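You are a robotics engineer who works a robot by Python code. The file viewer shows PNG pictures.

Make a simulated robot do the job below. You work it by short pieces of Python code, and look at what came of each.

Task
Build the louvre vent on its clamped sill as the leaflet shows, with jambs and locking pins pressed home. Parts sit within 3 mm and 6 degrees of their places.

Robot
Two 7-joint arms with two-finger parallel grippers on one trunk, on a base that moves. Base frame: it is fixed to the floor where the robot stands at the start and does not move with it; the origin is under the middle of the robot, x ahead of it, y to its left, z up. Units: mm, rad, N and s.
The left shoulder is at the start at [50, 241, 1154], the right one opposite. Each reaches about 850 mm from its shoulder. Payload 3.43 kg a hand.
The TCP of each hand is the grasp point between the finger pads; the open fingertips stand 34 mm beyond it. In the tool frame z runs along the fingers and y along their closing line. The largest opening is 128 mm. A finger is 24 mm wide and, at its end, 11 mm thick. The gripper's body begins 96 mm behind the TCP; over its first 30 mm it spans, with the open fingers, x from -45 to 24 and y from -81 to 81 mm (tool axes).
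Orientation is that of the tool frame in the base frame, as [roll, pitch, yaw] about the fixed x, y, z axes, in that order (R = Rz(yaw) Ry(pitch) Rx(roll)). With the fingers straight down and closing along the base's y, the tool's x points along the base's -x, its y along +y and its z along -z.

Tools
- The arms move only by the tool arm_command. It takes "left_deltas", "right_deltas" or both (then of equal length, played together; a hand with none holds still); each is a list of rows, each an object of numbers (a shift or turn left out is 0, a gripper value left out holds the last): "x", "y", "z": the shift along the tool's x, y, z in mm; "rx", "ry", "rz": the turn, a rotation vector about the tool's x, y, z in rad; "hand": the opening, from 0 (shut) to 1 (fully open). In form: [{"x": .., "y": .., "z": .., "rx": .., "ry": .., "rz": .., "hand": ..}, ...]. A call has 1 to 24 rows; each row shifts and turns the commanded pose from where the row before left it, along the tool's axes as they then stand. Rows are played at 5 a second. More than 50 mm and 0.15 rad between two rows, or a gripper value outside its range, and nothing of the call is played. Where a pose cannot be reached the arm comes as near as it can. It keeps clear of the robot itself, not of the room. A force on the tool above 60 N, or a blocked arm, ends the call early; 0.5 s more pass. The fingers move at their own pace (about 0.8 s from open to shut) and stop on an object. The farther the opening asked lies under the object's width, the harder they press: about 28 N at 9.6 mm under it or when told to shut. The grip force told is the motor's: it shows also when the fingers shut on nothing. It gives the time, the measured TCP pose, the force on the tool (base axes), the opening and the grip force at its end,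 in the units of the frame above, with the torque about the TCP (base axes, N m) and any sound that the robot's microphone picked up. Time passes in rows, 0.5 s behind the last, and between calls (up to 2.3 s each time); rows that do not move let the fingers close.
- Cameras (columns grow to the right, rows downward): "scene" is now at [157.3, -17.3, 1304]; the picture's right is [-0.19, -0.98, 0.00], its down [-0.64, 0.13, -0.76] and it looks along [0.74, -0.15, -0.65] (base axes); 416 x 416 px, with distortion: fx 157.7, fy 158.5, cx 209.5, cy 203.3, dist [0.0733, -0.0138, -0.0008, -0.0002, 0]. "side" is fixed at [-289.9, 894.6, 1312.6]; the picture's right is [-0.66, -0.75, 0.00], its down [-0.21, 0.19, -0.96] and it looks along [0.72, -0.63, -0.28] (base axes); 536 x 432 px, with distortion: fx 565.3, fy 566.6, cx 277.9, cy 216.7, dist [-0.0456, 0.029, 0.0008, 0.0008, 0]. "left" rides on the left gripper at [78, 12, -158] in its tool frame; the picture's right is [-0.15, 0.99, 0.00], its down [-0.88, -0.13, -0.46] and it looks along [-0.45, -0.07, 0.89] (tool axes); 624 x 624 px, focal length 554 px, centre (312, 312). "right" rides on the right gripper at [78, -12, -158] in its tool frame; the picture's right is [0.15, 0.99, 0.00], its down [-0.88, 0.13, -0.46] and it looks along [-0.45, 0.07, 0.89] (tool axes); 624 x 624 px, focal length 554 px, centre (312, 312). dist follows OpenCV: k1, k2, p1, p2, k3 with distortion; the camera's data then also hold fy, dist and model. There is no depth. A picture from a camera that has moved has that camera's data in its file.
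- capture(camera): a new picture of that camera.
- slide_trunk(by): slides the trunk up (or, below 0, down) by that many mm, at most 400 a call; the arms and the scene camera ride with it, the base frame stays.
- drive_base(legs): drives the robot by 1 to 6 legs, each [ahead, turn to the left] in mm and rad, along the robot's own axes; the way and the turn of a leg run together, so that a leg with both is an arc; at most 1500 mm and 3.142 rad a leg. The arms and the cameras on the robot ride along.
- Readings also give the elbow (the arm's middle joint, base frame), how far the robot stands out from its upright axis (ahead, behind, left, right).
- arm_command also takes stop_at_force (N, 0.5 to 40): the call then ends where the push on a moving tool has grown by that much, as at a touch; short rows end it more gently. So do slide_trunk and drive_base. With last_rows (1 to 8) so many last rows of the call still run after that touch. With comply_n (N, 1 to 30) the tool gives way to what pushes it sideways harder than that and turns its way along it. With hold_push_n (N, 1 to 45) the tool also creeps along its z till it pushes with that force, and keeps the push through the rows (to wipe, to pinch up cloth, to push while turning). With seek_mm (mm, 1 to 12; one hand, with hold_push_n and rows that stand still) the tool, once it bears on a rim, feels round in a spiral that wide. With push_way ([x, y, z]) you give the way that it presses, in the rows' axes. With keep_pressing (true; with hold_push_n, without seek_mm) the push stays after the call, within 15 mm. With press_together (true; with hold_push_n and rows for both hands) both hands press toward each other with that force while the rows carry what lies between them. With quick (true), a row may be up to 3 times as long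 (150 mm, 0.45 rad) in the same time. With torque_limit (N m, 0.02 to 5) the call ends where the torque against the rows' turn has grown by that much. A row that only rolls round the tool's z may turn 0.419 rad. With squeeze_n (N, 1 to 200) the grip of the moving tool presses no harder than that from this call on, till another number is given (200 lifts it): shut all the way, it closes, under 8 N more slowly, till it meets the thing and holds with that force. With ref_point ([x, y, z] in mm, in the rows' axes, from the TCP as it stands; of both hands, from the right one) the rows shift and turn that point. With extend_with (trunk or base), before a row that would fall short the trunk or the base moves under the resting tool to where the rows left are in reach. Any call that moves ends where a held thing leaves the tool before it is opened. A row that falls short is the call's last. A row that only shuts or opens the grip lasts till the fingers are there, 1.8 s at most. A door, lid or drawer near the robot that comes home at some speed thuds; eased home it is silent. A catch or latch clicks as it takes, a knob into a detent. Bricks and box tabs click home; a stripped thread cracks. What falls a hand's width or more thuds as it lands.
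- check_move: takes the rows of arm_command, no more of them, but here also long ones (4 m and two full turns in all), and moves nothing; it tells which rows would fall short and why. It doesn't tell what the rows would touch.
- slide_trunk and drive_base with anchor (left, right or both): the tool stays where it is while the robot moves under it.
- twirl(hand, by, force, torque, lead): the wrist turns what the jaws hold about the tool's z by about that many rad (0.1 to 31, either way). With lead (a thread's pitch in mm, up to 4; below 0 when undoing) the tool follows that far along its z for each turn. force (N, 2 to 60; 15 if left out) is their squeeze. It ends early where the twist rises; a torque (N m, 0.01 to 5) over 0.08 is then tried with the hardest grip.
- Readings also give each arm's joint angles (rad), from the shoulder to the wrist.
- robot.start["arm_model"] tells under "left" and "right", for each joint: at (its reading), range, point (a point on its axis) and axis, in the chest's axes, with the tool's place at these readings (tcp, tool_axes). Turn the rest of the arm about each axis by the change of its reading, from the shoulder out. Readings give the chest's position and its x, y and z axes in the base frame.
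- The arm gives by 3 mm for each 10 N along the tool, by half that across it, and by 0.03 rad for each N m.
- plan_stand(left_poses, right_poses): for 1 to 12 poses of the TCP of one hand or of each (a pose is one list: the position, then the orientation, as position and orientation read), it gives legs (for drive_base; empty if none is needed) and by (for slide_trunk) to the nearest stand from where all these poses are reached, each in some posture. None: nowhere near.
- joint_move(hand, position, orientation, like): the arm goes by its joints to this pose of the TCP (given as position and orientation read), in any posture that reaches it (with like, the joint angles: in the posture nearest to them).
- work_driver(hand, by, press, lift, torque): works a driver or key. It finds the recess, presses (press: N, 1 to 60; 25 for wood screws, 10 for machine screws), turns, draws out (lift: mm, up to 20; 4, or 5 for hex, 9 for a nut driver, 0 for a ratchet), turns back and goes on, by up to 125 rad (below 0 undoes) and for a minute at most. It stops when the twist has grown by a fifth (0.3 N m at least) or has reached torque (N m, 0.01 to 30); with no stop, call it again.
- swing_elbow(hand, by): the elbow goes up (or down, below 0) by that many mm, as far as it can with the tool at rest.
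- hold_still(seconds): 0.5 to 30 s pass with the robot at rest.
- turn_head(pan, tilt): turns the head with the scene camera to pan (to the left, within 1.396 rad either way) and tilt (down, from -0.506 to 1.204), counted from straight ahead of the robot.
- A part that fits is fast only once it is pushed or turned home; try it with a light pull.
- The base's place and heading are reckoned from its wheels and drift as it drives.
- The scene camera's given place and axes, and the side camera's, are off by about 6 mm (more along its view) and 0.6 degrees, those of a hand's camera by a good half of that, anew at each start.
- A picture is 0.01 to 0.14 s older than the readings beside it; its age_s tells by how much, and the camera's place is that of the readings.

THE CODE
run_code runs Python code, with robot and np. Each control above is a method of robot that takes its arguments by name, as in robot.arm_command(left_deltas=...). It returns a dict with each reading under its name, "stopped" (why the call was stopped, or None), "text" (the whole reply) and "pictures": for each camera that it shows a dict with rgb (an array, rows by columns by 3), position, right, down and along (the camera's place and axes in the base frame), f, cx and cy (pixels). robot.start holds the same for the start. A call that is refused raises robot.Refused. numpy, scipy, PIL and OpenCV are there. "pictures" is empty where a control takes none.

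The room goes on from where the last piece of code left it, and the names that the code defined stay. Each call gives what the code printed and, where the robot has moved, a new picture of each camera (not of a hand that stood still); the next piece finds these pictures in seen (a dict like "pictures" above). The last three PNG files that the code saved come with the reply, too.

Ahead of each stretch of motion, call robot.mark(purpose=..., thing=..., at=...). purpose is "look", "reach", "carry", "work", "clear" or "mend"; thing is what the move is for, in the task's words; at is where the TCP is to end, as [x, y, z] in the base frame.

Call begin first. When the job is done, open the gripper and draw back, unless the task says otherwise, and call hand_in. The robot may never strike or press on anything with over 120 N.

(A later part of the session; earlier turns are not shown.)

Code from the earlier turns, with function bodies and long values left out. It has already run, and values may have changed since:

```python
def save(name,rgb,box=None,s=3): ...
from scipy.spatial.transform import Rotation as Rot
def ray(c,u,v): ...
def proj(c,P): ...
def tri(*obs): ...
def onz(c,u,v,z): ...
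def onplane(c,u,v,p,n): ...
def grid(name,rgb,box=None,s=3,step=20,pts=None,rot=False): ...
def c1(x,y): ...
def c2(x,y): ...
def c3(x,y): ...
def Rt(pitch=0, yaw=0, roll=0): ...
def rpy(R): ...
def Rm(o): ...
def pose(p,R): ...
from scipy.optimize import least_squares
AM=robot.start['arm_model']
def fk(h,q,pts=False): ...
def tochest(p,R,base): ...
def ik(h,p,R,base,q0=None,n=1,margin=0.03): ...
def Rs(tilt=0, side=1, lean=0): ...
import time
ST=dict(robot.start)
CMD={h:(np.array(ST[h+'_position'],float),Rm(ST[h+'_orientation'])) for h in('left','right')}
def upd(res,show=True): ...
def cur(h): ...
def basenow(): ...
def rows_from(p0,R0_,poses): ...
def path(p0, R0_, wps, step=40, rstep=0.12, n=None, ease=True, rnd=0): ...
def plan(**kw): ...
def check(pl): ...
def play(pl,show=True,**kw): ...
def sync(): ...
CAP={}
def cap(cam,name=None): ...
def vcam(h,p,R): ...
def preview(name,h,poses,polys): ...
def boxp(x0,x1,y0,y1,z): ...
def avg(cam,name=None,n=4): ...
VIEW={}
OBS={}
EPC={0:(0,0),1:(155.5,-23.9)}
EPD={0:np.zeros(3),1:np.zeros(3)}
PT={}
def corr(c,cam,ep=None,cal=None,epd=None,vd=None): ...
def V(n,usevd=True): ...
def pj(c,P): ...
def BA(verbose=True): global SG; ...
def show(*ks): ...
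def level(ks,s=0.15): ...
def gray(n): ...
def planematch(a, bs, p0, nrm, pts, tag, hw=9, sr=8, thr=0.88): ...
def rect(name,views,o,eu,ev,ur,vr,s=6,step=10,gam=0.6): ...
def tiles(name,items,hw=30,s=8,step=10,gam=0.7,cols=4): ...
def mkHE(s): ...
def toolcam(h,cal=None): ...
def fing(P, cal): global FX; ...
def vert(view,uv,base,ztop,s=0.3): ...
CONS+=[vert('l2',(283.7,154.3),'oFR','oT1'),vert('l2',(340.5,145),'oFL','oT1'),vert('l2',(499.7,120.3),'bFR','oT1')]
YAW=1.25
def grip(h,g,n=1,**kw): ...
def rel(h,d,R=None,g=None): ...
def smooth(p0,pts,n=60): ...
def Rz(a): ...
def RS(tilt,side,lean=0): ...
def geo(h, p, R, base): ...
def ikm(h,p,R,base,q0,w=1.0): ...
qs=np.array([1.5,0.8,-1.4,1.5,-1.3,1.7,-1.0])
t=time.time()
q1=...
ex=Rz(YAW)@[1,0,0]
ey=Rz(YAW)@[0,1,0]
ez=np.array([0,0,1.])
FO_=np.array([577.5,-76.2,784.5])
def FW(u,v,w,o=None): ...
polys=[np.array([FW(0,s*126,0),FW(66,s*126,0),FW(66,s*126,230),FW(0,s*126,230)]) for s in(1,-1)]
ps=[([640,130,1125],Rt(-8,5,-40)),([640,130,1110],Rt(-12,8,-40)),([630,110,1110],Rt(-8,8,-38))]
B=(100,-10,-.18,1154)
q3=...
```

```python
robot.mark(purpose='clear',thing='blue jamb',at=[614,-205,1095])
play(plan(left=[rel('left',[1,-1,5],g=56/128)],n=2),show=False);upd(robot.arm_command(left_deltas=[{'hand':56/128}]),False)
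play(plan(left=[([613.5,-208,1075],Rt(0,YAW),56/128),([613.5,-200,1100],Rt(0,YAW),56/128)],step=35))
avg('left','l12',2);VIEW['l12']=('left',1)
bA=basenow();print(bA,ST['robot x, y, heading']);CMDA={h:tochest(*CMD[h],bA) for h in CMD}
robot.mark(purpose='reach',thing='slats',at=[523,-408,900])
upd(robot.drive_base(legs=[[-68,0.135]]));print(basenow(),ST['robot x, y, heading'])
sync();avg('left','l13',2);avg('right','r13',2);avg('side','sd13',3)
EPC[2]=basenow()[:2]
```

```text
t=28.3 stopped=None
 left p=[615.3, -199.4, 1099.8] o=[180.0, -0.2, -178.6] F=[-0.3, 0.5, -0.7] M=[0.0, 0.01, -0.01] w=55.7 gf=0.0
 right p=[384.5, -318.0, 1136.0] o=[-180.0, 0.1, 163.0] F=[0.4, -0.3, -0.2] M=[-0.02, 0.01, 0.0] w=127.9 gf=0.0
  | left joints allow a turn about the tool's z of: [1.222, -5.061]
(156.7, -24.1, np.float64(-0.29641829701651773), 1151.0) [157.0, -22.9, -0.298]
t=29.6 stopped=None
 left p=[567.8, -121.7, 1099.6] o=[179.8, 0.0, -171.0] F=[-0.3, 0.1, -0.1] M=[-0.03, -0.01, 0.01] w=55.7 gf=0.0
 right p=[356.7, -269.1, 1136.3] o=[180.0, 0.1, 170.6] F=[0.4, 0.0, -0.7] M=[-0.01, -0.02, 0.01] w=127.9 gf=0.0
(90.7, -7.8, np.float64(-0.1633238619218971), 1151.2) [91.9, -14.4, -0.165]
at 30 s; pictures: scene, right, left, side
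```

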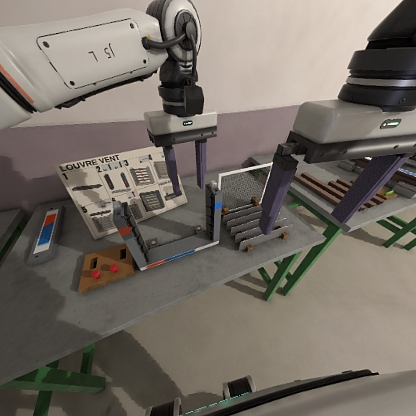

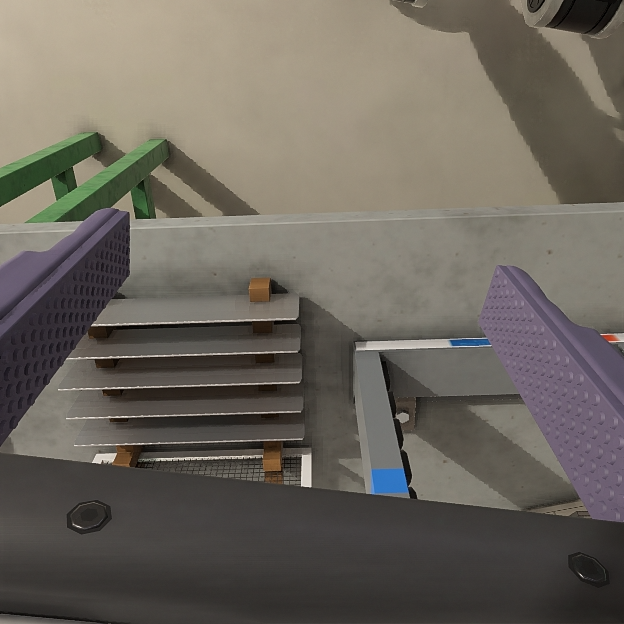

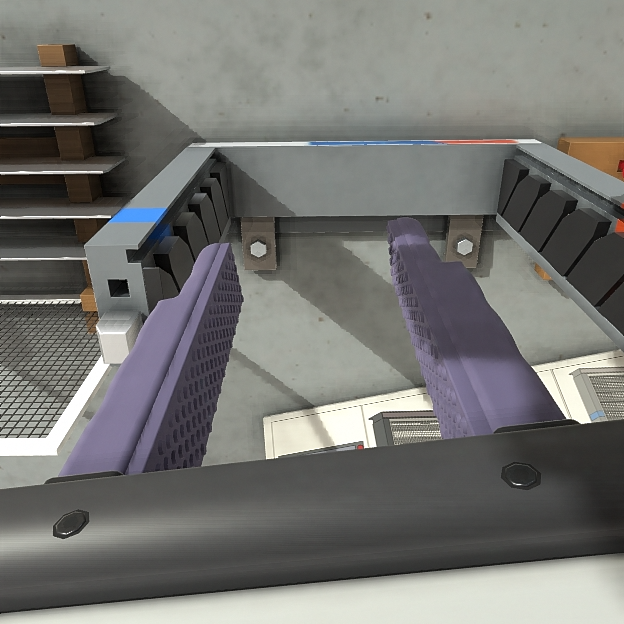

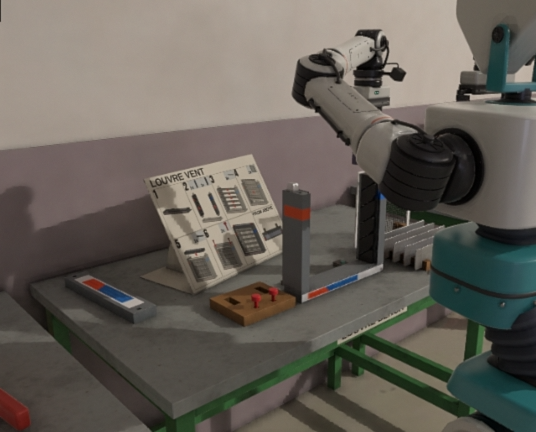

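```python
grid('a.png',CAP['r13']['rgb'],(40,265,440,500),4,step=10)
grid('b.png',CAP['l13']['rgb'],(0,30,320,330),5,step=10)
grid('c.png',(255*(CAP['l13']['rgb']/255.)**0.7).astype(np.uint8),(420,120,624,360),6,step=10)
c=V('r1');print([onz(c,*uv,819.2) for uv in[(367,284.7),(111.5,324),(384.5,410),(156.5,442)]])
pl=plan(right=[([523,-410,890],RS(0,-1,-10),24/128),([523,-410,820],RS(0,-1,-10),None),([523,-410,890],RS(0,-1,-10),None),([500,-77,890],RS(55,-1,-10),None),([587,-76,827],RS(55,-1,-10),None)]);check(pl)
```

```text
[array([ 523.4, -286.6,  819.2]), array([ 529. , -532.8,  819.2]), array([ 668.2, -282.6,  819.2]), array([ 674.8, -528.8,  819.2])]
right hand would fall short: row 11, 12, 13, 14 (row 11: joint 1, 2 at its end (1 is at the shoulder); short by 58.0 mm and 0.157 rad; another posture of the arm reaches the last pose; with extend_with the robot looks for a place from which the rows are in reach)
at 30 s; pictures: scene, side, a.png, b.png, c.png
```

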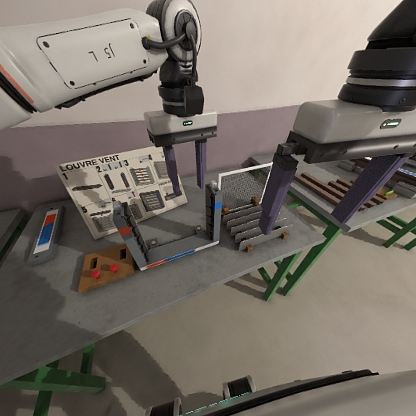

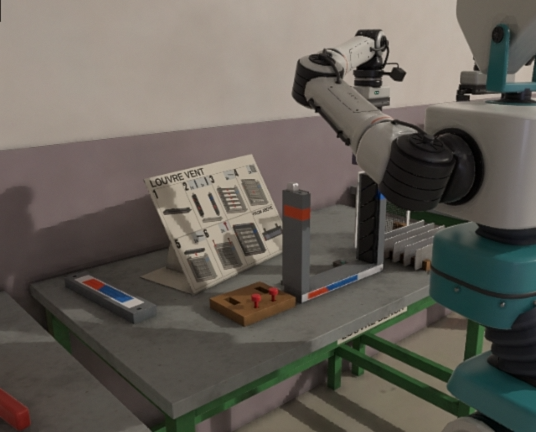

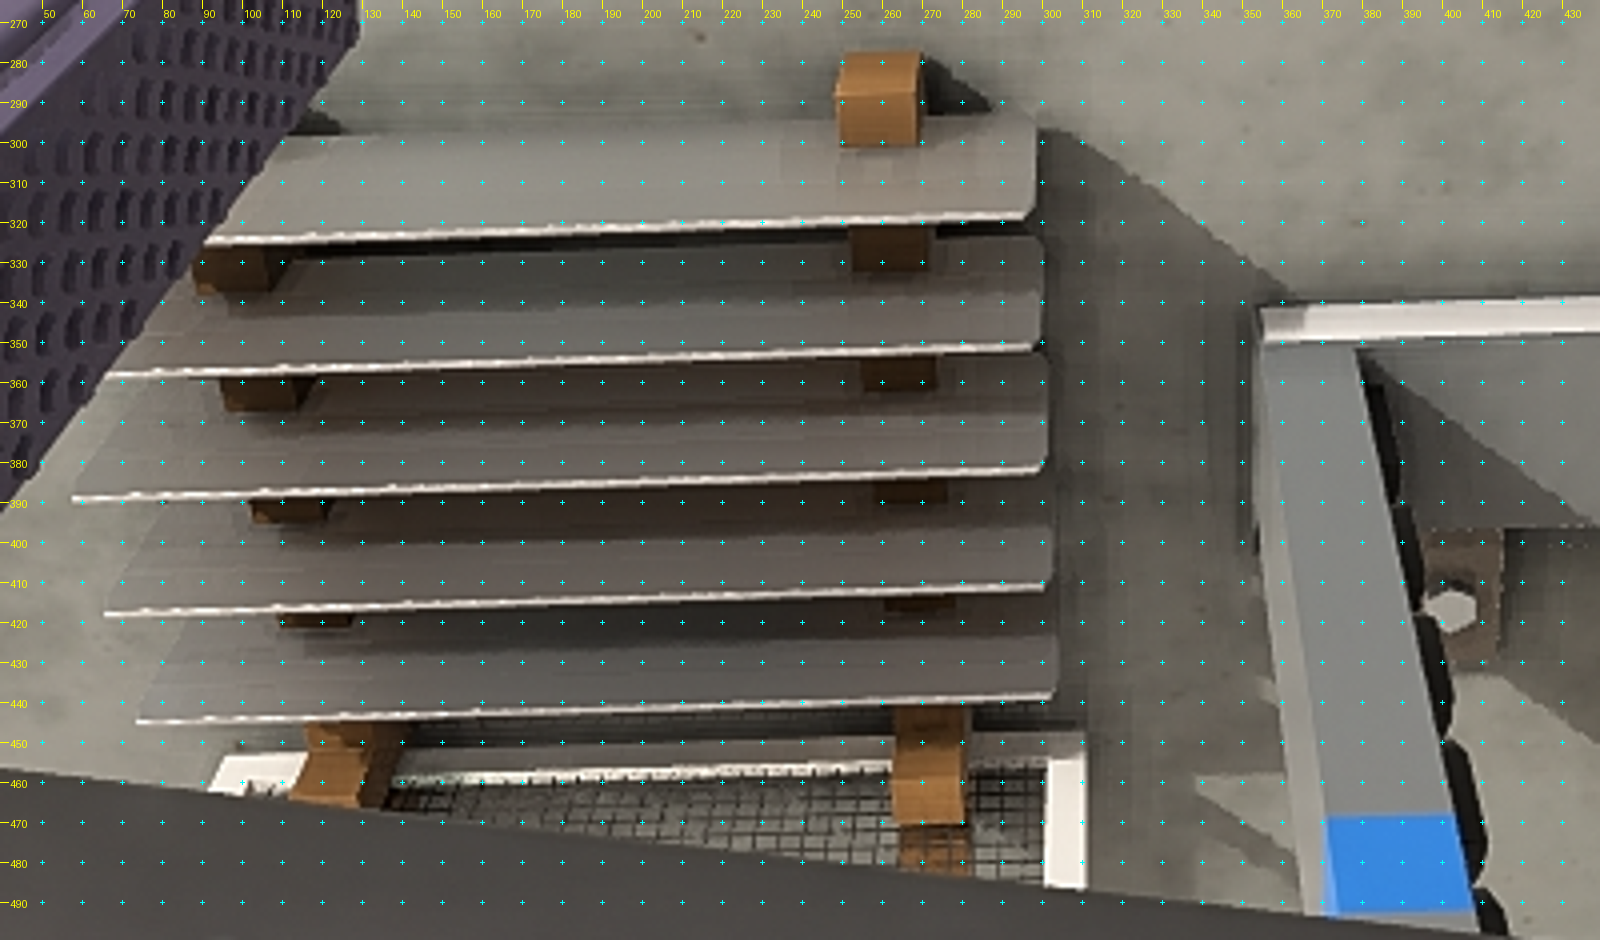

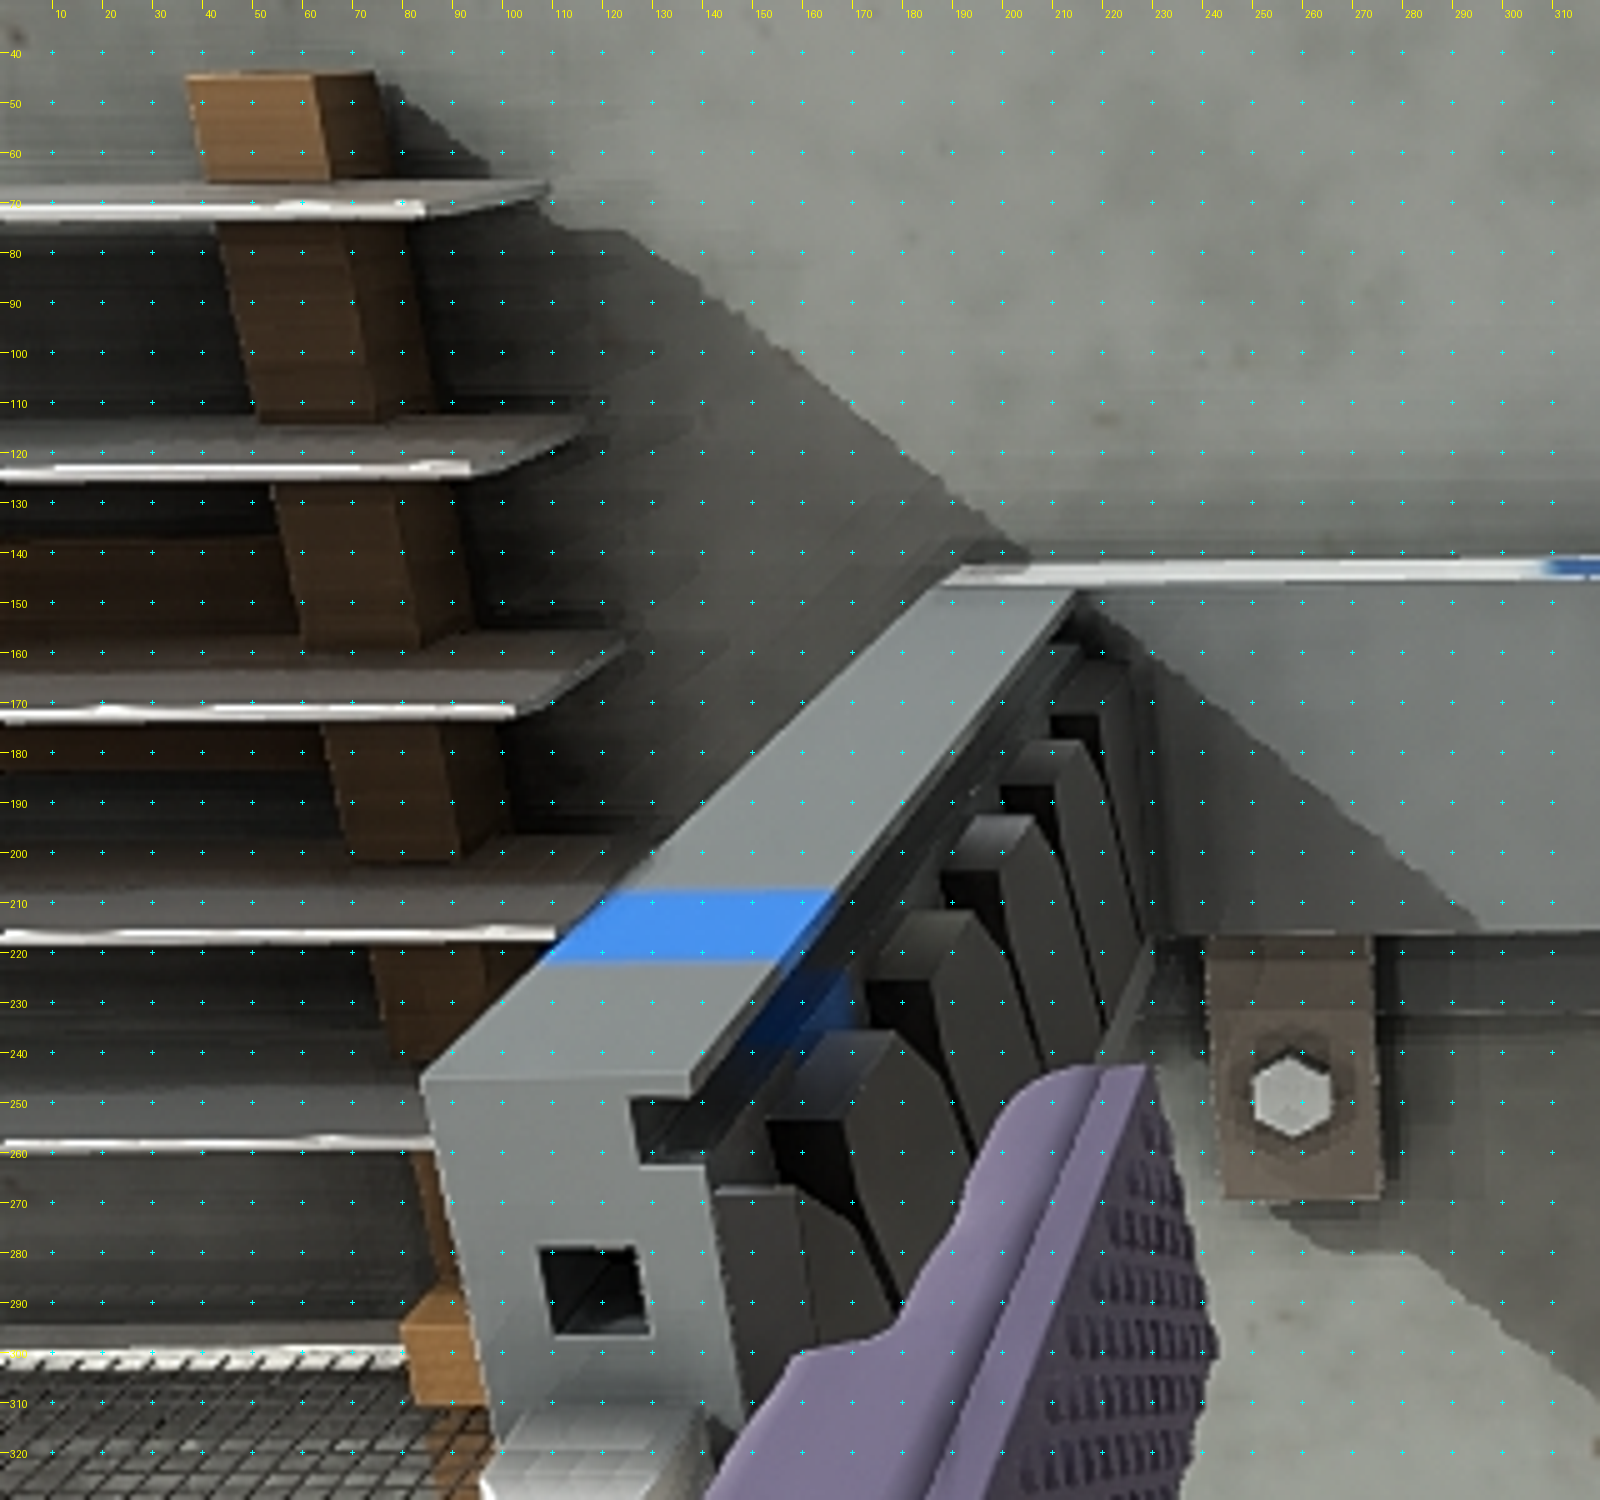

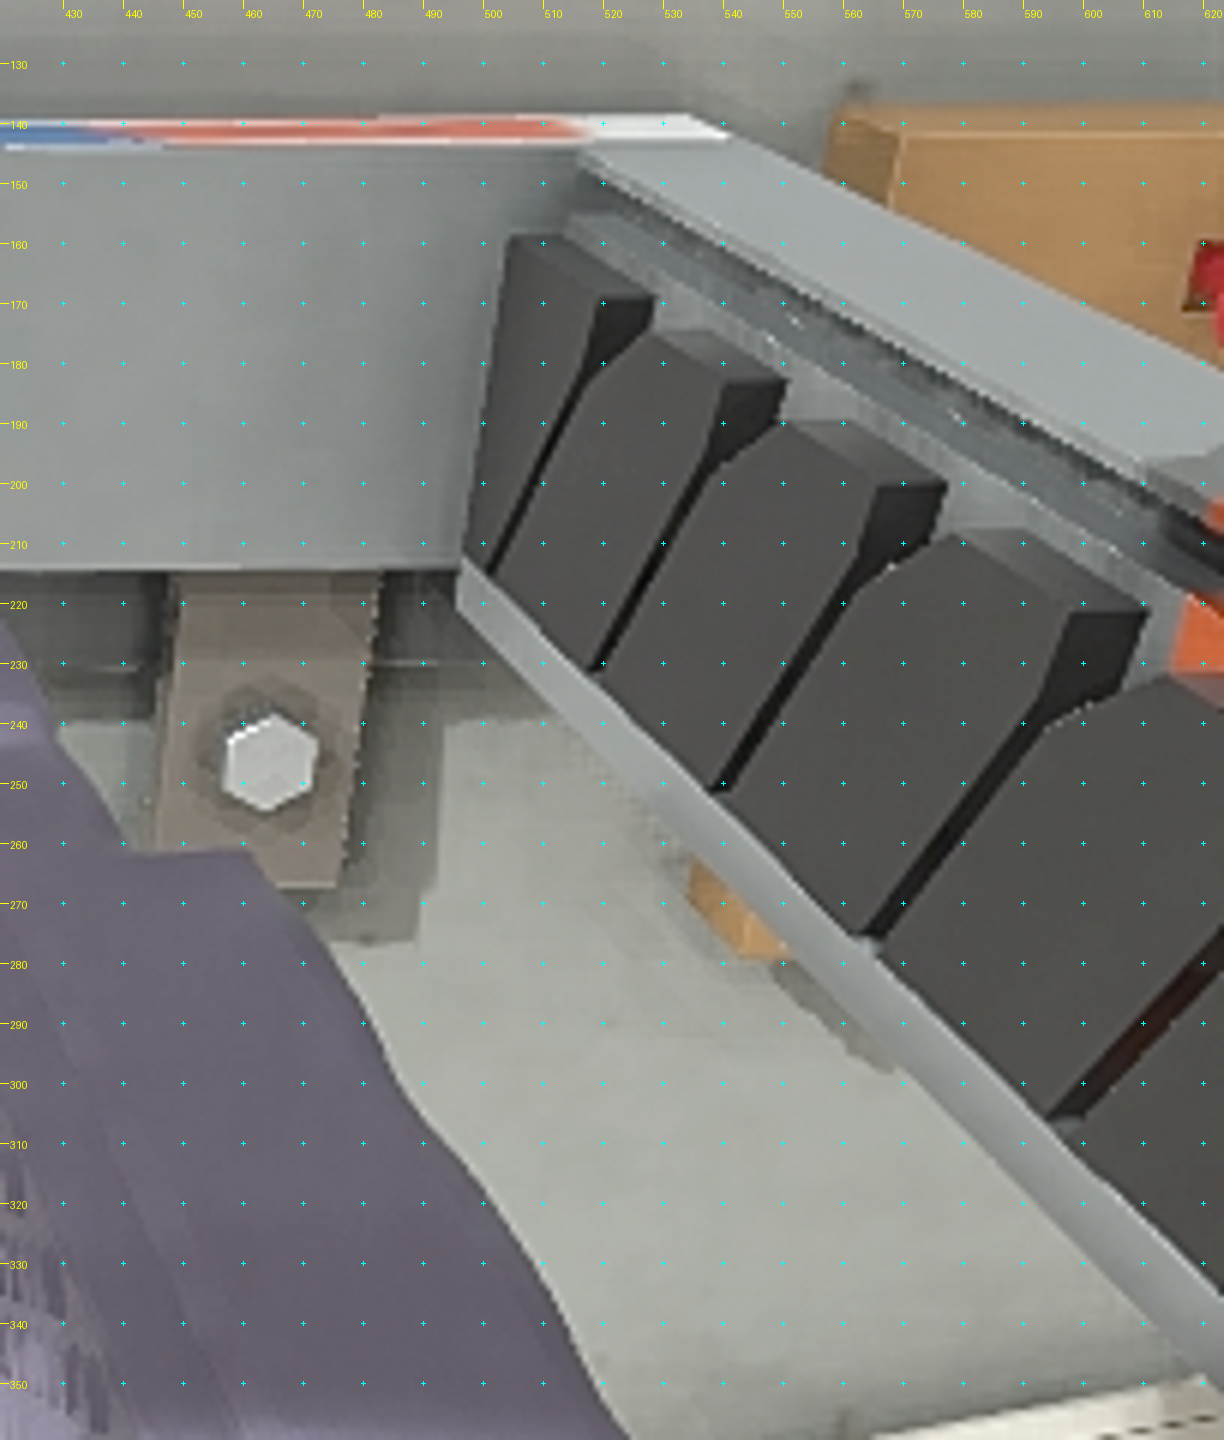

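```python
VIEW.update(l13=('left',2),r13=('right',2));EPD[2]=np.zeros(3);EP=2
OBS['r13']=dict(s1L=(295.3,318.3),s2L=(297.3,351),s3L=(299,381.7),s4L=(300.3,411),s5L=(301.7,438.3),s3R=(57.7,389),s4R=(65.5,417.7),s5R=(73.5,444.7),spotA=(214.3,273.7),sillFR=(355,350),
   bandLo_o=(370.5,468.7),bandLo_i=(403,467.7),bandHi_i=(408.3,492),mBL=(311,447))
OBS['l13']=dict(s1L=(84.5,71.5),s2L=(93.7,123.3),s3L=(102.5,171.7),sillFR=(186,147),boltR=(258,249),boltL=(464.5,246.5),woodFR=(569.5,142),sillFL=(542,142.7),spotA=(3,37),
   bandLo_o=(122.5,207.7),bandLo_i=(167,207.3),bandHi_i=(156,222))
OBS['r1'].update(s3R=(135.3,386.3),s4R=(146.3,415),s5R=(156.5,442),mBL=(391,421.5))
OBS['s_right'].update(mBL=(207.3,470.5))
import inspect
_src=None
def setprior():
    pass
CONS.append(level(['s3L','s3R','s4R','s5R'],0.2));CONS.append(level(['bandLo_o','bandLo_i']))
for k in list(PT):
    pass
BA();show('sillFL','sillFR','LFL','RFR','boltL','boltR','s1L','s2L','s3L','s4L','s5L','s3R','s4R','s5R','mBL','bandLo_o','bandLo_i','bandHi_i','spotA')
B=basenow();q0=np.array(ST['right_joint angles'])
e,q1,m=ikm('right',[526,-409,890],RS(0,-1,-10),B,qs.copy());print(q0,q1.round(2))
Rb=Rot.from_euler('z',B[2]).as_matrix()
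for f in np.linspace(0,1,9):
    p,R,P=fk('right',q0+f*(q1-q0),True);o=np.array([B[0],B[1],B[3]]);print((Rb@p+o).round(),(Rb@R[:,2]).round(2),'elbow',(Rb@P[3]+o).round())
```

```text
s_right rms 0.29 [] vd [-0.2 -0.2  0.7  0.3 -0.6  0.1]
s_left rms 0.40 [] vd [ 0.2  0.1  0.   0.4 -0.6  0.8]
l1 rms 0.33 [('sillFL', [-0.6, -1.0]), ('sillFR', [-0.0, -1.2])] vd [-0.  -0.1 -1.1 -0.5  1.   1.8]
r1 rms 0.27 [] vd [ 0.1  0.1 -0.3  0.6  0.5 -1. ]
l2 rms 0.21 [] vd [-0.1 -0.   0.5 -1.1 -1.1  0.4]
leaf rms 0.16 [] vd [ 0.  -0.  -0.2  1.1  1.  -2.4]
l3 rms 0.24 [] vd [-0.2 -0.2  0.3 -0.8  0.7 -0.5]
l5 rms 0.47 [('sillFL', [-0.0, 1.1])] vd [ 0.3  0.3 -0.3  1.5 -1.   1.2]
r13 rms 0.20 [] vd [-0.3  0.3 -0.1  0.3  1.   1.3]
l13 rms 0.47 [('sillFL', [2.1, 0.1])] vd [-0.1  0.   0.3  0.7  1.1  1. ]
left [-1.5  1.6  0.2  0.1  6.7 -4.2] +- [0.3 0.5 0.9 1.8 1.4 1.2]
right [-1.3 -0.7  7.4  6.4  6.8 -3.9] +- [0.4 0.5 0.9 1.7 1.8 1.3]
epoch 0 [-1.5 -3.1 10. ]
epoch 1 [ 0.5 -0.1  0.6]
sillFL [574.3  74.  784. ] [0.4 0.3 1.1]
sillFR [ 581.6 -225.7  784.1] [0.7 0.6 1.1]
LFL [588.2  70.7 784.1] [0.4 0.3 1.1]
RFR [ 596.  -222.1  784.1] [0.7 0.6 1.1]
boltL [669.   21.7 777.1] [0.5 0.3 1.2]
boltR [ 674.  -168.8  777.1] [0.7 0.5 1.2]
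s1L [ 522.4 -286.2  822.3] [0.7 0.6 1.1]
s2L [ 558.3 -285.2  822.3] [0.7 0.6 1.1]
s3L [ 594.4 -284.2  822.3] [0.8 0.6 1.1]
s4L [ 630.4 -283.5  822.3] [0.9 0.7 1.2]
s5L [ 666.2 -282.7  822.3] [0.9 0.7 1.2]
s3R [ 600.3 -528.2  822.3] [1.1 1.2 1.2]
s4R [ 636.4 -527.5  822.3] [1.2 1.2 1.2]
s5R [ 672.3 -526.5  822.3] [1.3 1.2 1.2]
mBL [ 728.  -273.1  764.5] [3.4 0.8 3.9]
bandLo_o [ 582.3 -226.3  960.4] [0.6 0.5 1.1]
bandLo_i [ 581.7 -201.5  960.4] [0.6 0.4 1.1]
bandHi_i [ 582.  -201.4  985.6] [0.6 0.4 1.1]
spotA [ 502.1 -370.5  759.9] [0.8 0.8 1.3]
[-0.115  2.459  0.663  2.1   -0.607  1.435 -2.313] [ 1.8   0.88 -1.97  1.66 -1.59  1.43 -0.98]
[ 357. -269. 1136.] [ 0.  0. -1.] elbow [ 114. -445. 1396.]
[ 373. -359. 1148.] [ 0.15  0.09 -0.98] elbow [  56. -485. 1354.]
[ 374. -430. 1126.] [ 0.25  0.18 -0.95] elbow [  23. -518. 1295.]
[ 382. -467. 1075.] [ 0.28  0.28 -0.92] elbow [  21. -543. 1231.]
[ 404. -466. 1013.] [ 0.25  0.36 -0.9 ] elbow [  48. -559. 1175.]
[ 435. -438.  956.] [ 0.17  0.39 -0.9 ] elbow [  98. -564. 1138.]
[ 466. -404.  913.] [ 0.07  0.32 -0.94] elbow [ 160. -558. 1129.]
[ 495. -389.  888.] [-0.    0.13 -0.99] elbow [ 221. -540. 1147.]
[ 526. -409.  890.] [ 0.   -0.17 -0.98] elbow [ 270. -511. 1191.]
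at 30 s; pictures: none, as the robot has not moved
```

```python
YS=1.41  # yaw of the rack
def RSy(tilt,yaw,lean=-10): return Rz(yaw)@Rs(tilt,-1,lean)
sC={k:(PT['s%dL'%k]+122*np.array([np.sin(np.radians(YS)),-np.cos(np.radians(YS)),0])) for k in range(1,6)};print(sC)
Rp=RSy(0,YS)
robot.mark(purpose='reach',thing='slat 1',at=[525,-408,826])
p=sC[1]+[0,0,130]
upd(robot.joint_move(hand='right',position=p.tolist(),orientation=rpy(Rp),like=[1.7,0.9,-1.85,1.66,-1.6,1.43,-1.0]));print(ST['right_joint angles'],ST['right_elbow'])
CMD['right']=(p,Rp)
OBSV=(np.array([592,135,1115.]),Rt(-14,8,-40))
pl=plan(left=[([578,10,1125],Rt(-7,8,-20),1.0),(OBSV[0],OBSV[1],1.0)],right=[(sC[1]+[0,0,62],Rp,22/128)]);check(pl)
play(pl);avg('right','r14',2);avg('left','l14',3);VIEW.update(r14=('right',2),l14=('left',2))
```

```text
{1: array([ 525.40732984, -408.14152022,  822.28901222]), 2: array([ 561.29985023, -407.16485542,  822.3091808 ]), 3: array([ 597.37152577, -406.17928597,  822.27920726]), 4: array([ 633.41128717, -405.43832992,  822.2875398 ]), 5: array([ 669.21815699, -404.61849779,  822.29534328])}
t=34.1 stopped=None
 left p=[569.8, -121.6, 1099.7] o=[179.8, 0.0, -171.1] F=[-0.1, -0.5, -0.1] M=[-0.01, 0.0, -0.01] w=55.7 gf=0.0
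 right p=[524.2, -407.6, 951.6] o=[-179.8, 10.1, 91.6] F=[-0.9, 0.2, 0.3] M=[-0.01, 0.0, 0.02] w=127.9 gf=0.1
[1.799, 0.899, -1.785, 1.665, -1.581, 1.618, -1.014] [264.0, -515.1, 1193.4]
every row is in reach
t=36.1 stopped=None
 left p=[592.6, 136.8, 1114.9] o=[-139.1, -10.7, 178.9] F=[-0.1, -0.1, -0.7] M=[-0.02, 0.01, -0.03] w=127.3 gf=0.1
 right p=[525.7, -408.7, 884.2] o=[-179.9, 10.1, 91.6] F=[0.3, -0.7, 0.3] M=[-0.03, 0.0, 0.0] w=21.7 gf=0.0
  | left joints allow a turn about the tool's z of: [0.698, -5.76]
  | right joints allow a turn about the tool's z of: [4.014, -1.92]
at 36 s; pictures: scene, right, left, side
```

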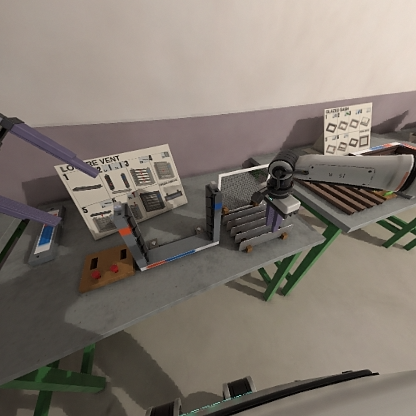

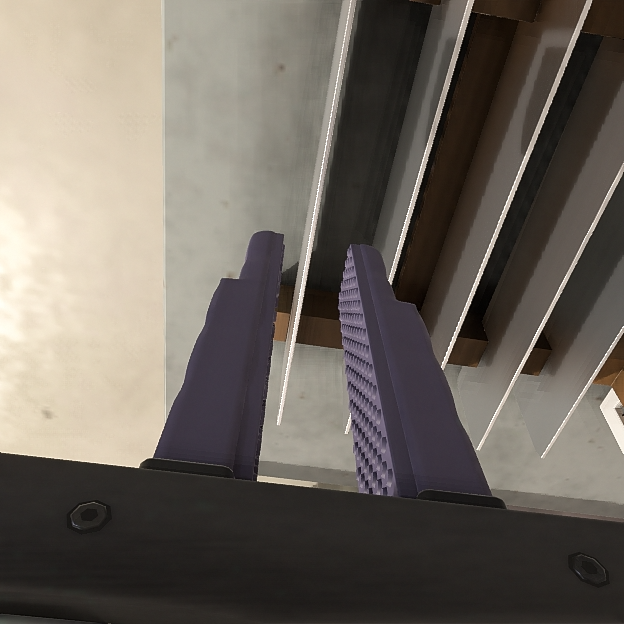

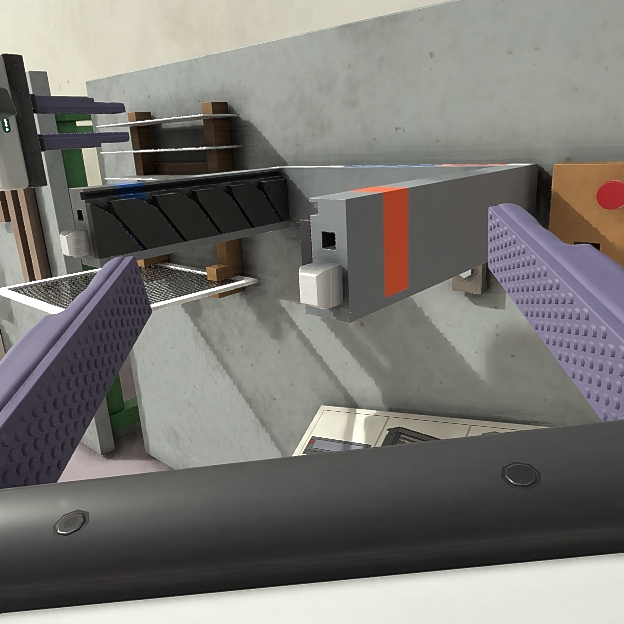

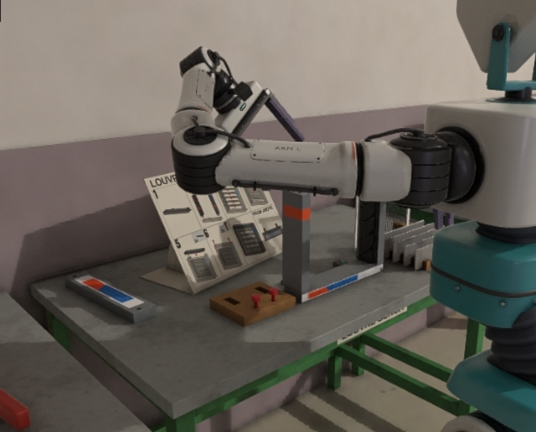

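```python
def ov(n,pts,name,box,s,gam=0.7,step=10):
    c=V(n) if isinstance(n,str) else n
    grid(name,(255*(c['rgb']/255.)**gam).astype(np.uint8),box,s,step,pts=pj(c,np.array(pts)))
ov('l14',[PT[k] for k in('sillFR','sillFL','bandLo_o','bandLo_i','bandHi_i','s1L','s2L','s3L','woodFR','pinR','mBL')],'a.png',(0,80,330,330),5,gam=0.5)
ov('l14',[PT[k] for k in('sillFR','sillFL','bandLo_o','bandLo_i','bandHi_i','s1L','s2L','s3L','woodFR','pinR')],'b.png',(280,140,624,340),5)
ov('r14',[PT[k] for k in('s3R','s4R','s5R','spotA')]+[sC[1]+122*np.array([np.sin(np.radians(YS)),-np.cos(np.radians(YS)),0])*t for t in(-.7,-.3,0,.5,1)],'c.png',(240,0,624,480),3)
```

```text
at 36 s; pictures: a.png, b.png, c.png
```

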